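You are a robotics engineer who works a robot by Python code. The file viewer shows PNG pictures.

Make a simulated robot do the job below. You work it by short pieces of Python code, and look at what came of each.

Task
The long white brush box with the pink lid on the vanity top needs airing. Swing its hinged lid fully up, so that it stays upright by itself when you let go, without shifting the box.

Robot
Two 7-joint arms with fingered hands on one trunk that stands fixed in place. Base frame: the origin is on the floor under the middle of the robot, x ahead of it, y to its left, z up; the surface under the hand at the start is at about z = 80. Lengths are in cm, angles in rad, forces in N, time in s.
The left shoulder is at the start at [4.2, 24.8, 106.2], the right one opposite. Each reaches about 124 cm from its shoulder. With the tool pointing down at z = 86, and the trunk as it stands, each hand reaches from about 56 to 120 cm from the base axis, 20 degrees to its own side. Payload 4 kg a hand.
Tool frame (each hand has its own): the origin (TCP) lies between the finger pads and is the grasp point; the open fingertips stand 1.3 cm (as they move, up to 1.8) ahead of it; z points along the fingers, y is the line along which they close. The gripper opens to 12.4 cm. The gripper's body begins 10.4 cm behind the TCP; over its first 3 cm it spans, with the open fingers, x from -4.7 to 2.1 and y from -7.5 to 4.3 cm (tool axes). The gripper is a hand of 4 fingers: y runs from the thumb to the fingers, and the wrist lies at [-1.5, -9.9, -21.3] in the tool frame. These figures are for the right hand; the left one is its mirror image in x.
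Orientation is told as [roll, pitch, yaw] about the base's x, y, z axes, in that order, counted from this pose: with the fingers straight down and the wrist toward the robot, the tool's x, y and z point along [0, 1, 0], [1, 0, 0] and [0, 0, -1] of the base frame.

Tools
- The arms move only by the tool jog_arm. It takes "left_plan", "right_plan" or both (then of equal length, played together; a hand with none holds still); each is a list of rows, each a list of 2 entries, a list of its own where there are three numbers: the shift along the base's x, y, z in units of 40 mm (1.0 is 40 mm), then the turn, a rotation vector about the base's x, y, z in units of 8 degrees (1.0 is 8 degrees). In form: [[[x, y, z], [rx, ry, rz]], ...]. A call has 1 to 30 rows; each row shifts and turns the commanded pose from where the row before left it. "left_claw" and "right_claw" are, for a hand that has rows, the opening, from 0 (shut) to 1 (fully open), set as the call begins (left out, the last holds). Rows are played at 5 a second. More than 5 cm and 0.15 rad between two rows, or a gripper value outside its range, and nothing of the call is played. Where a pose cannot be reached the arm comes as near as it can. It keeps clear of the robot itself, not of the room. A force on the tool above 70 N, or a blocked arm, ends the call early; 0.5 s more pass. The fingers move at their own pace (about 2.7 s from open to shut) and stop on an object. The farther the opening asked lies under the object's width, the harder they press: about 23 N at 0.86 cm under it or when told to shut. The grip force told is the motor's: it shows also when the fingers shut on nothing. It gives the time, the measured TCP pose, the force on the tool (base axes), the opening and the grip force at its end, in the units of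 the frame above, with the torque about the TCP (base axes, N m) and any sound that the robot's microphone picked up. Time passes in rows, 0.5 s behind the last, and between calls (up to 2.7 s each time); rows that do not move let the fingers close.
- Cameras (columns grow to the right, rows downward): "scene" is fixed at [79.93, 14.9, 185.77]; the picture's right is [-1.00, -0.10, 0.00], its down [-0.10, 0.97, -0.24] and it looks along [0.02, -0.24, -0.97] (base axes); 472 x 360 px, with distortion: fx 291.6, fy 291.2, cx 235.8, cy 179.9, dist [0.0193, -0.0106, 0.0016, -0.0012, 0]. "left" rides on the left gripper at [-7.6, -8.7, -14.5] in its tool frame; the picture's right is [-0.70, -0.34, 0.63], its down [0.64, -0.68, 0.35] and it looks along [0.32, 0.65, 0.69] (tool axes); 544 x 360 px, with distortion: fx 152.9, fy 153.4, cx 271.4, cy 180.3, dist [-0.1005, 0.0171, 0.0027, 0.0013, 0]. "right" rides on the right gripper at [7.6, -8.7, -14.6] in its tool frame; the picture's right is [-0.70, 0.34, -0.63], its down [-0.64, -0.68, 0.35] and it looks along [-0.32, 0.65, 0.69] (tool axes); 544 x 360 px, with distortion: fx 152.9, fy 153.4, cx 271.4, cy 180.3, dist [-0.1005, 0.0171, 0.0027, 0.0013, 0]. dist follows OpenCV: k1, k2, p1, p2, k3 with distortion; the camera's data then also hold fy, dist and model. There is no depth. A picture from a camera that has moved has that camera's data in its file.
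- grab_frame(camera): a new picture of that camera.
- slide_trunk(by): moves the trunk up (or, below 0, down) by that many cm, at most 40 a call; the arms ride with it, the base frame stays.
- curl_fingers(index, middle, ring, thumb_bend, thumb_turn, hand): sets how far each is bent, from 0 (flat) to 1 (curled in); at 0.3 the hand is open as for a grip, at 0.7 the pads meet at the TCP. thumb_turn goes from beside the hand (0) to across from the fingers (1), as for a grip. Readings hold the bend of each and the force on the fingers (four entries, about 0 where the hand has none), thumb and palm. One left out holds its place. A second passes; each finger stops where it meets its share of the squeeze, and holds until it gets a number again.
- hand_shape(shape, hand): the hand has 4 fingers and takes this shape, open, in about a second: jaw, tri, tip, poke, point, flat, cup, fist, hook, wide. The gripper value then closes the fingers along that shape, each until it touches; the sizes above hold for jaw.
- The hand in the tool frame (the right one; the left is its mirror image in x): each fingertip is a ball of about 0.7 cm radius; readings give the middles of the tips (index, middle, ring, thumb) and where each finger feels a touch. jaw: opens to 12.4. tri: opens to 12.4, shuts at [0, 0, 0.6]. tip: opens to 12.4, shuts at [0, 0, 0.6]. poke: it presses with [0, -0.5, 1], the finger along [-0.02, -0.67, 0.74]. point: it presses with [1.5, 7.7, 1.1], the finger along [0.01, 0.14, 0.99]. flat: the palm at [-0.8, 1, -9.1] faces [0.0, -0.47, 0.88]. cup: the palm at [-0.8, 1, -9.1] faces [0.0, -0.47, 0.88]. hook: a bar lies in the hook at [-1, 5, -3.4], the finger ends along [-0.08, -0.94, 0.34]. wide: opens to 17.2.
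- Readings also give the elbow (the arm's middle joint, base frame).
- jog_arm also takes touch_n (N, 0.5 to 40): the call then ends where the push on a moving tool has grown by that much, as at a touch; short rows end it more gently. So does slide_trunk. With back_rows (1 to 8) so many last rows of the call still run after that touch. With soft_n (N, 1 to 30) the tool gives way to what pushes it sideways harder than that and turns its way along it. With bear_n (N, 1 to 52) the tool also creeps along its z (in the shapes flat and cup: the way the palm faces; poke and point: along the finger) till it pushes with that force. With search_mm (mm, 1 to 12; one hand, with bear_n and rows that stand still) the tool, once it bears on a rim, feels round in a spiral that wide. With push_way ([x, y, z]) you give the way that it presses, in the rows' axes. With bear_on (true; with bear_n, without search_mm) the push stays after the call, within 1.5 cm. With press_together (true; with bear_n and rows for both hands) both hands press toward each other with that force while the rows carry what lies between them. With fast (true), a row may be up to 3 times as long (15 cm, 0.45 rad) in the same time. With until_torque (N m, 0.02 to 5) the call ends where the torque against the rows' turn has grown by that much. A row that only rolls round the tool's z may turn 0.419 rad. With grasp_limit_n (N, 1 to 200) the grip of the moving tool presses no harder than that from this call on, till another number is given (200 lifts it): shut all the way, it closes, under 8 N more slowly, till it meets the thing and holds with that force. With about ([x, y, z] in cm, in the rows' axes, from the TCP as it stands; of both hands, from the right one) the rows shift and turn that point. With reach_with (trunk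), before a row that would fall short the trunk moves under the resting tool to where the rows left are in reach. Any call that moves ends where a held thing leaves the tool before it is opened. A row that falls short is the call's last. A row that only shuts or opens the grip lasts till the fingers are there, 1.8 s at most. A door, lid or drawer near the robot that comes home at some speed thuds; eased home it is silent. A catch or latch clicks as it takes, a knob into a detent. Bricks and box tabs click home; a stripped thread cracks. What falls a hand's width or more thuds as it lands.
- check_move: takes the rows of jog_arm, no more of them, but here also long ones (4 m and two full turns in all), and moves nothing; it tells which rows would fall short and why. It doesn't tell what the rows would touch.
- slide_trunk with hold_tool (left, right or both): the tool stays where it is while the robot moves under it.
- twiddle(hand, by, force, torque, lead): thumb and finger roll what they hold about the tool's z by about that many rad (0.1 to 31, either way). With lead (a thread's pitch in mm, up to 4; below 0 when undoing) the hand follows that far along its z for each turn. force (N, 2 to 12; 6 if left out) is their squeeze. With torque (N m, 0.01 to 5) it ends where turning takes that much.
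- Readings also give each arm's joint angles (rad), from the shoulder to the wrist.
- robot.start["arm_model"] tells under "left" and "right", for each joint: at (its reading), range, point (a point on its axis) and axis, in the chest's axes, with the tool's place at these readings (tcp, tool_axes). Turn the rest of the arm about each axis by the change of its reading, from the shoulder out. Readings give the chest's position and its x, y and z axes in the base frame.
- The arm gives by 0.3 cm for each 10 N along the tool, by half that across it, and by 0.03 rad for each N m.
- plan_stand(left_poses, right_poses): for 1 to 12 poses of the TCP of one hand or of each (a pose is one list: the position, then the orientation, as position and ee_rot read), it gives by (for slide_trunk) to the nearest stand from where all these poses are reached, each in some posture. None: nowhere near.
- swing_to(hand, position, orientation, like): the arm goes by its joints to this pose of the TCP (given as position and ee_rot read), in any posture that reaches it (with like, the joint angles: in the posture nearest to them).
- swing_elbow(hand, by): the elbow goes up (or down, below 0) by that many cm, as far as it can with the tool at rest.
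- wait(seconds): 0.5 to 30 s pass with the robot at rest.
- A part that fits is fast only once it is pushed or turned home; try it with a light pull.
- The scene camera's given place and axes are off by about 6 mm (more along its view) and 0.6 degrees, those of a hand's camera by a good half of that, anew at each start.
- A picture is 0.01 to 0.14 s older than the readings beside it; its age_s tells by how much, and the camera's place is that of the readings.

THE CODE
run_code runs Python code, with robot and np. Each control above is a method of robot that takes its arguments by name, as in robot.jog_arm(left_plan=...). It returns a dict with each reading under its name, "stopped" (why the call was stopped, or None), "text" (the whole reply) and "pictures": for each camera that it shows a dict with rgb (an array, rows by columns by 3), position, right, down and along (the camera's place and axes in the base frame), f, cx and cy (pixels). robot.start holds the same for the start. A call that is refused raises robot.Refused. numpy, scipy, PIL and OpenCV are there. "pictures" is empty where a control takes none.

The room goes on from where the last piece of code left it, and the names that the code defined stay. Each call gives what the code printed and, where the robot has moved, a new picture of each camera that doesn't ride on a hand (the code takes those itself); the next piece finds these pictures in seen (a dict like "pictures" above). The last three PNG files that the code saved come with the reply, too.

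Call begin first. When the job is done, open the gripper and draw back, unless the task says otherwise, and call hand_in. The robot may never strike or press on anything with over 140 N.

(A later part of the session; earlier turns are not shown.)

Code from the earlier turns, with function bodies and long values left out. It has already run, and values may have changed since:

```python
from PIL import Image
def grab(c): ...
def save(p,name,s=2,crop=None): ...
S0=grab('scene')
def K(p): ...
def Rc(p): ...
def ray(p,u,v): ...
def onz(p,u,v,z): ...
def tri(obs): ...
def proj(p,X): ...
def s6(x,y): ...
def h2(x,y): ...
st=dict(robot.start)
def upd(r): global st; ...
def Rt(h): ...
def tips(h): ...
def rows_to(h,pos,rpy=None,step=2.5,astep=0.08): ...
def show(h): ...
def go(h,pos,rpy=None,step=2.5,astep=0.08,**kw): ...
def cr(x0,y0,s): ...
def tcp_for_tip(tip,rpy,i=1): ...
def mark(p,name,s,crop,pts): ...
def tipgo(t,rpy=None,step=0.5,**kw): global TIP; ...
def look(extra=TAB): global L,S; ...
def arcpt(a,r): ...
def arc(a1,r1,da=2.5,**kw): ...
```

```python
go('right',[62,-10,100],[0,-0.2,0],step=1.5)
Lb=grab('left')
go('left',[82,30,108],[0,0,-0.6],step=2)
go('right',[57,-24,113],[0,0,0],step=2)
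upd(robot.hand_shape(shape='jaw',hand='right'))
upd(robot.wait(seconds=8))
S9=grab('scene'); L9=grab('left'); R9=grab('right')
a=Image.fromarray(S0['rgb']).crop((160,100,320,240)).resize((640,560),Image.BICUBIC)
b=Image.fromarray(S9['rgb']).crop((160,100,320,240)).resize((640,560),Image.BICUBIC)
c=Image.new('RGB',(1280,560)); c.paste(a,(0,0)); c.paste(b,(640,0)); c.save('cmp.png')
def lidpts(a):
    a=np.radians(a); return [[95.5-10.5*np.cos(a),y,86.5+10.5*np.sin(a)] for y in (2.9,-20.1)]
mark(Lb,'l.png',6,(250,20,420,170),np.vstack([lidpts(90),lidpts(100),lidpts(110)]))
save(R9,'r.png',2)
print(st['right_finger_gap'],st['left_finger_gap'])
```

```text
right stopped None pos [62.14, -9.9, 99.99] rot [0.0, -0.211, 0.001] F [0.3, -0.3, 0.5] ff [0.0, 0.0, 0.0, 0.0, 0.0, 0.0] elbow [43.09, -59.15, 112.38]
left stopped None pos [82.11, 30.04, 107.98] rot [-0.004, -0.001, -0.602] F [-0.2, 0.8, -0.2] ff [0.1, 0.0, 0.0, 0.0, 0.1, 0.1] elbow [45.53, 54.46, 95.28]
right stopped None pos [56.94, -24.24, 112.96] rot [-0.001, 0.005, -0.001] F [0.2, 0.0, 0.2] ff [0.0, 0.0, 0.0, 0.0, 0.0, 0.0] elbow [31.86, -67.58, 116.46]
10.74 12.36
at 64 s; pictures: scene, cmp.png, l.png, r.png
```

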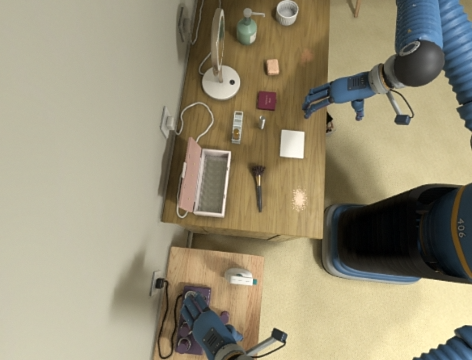

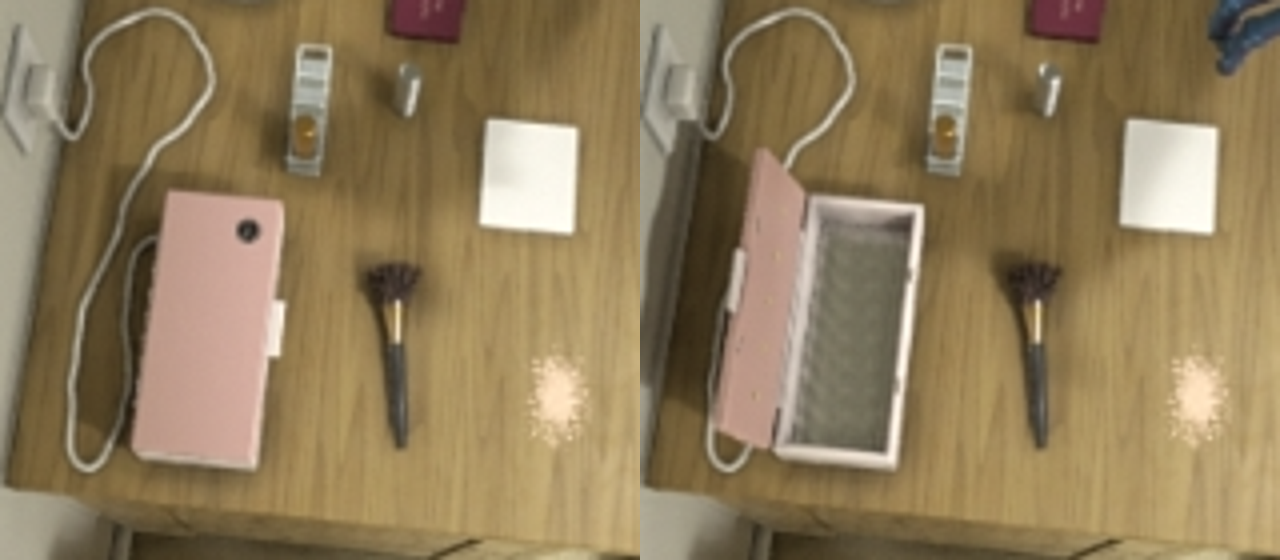

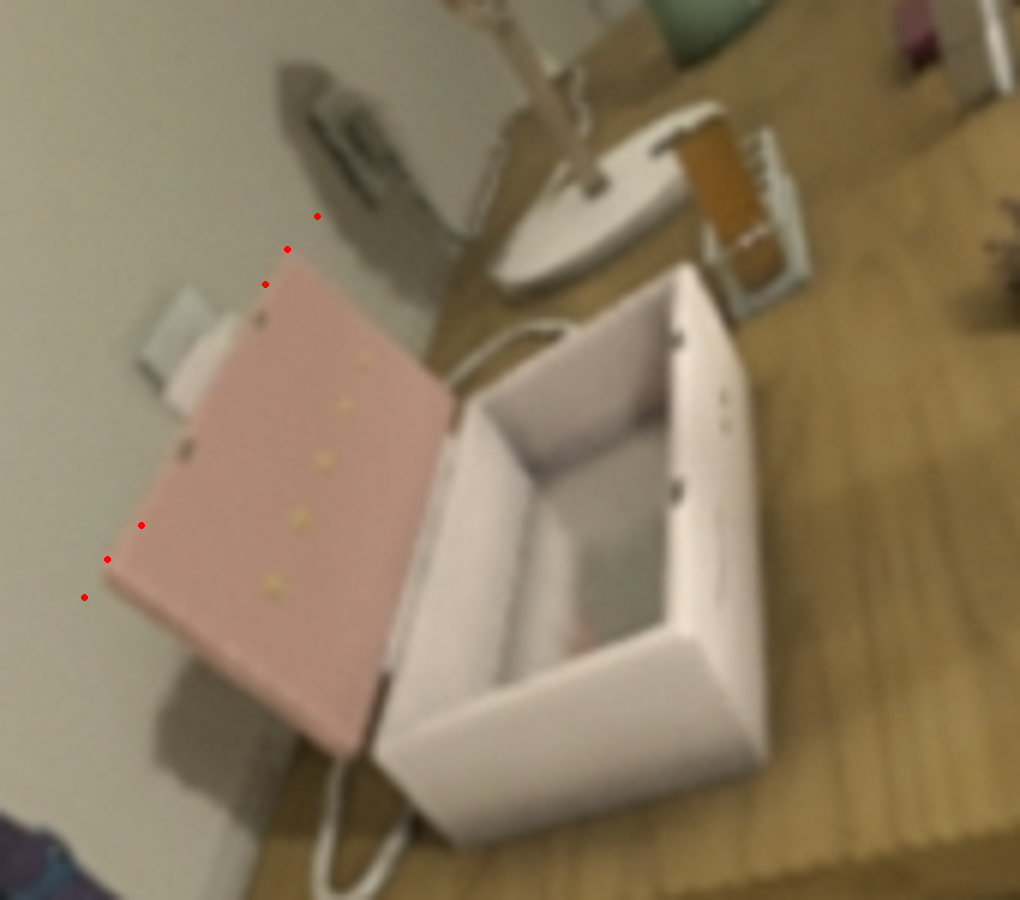

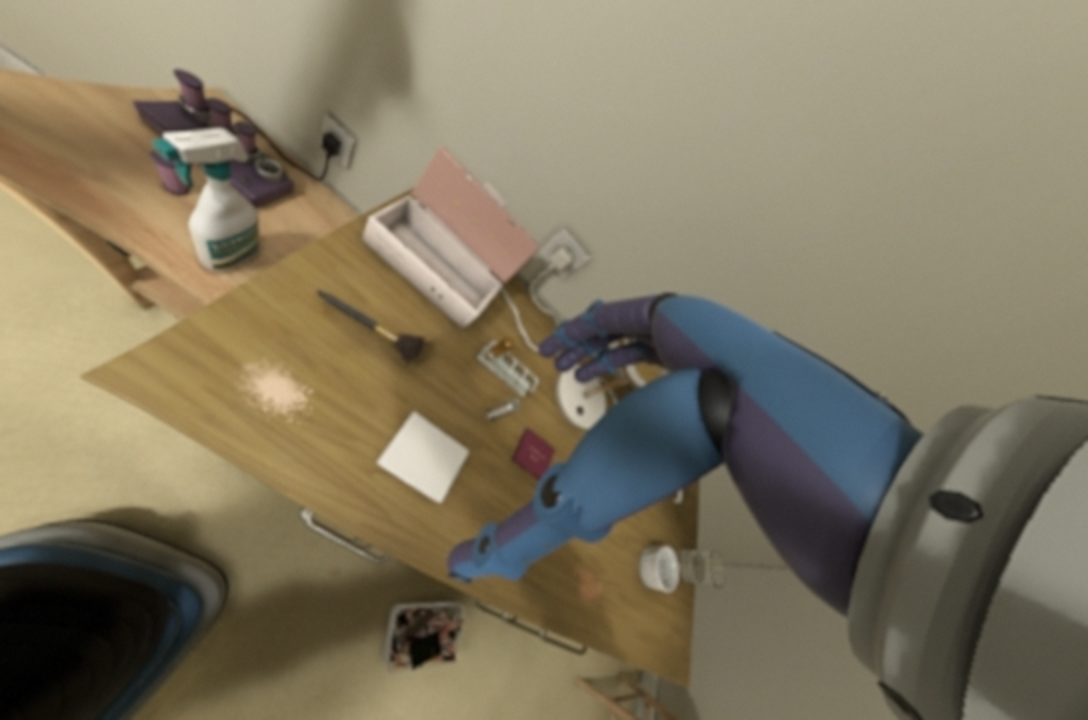

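Request:
hand_in()

```text
Handed in.
```

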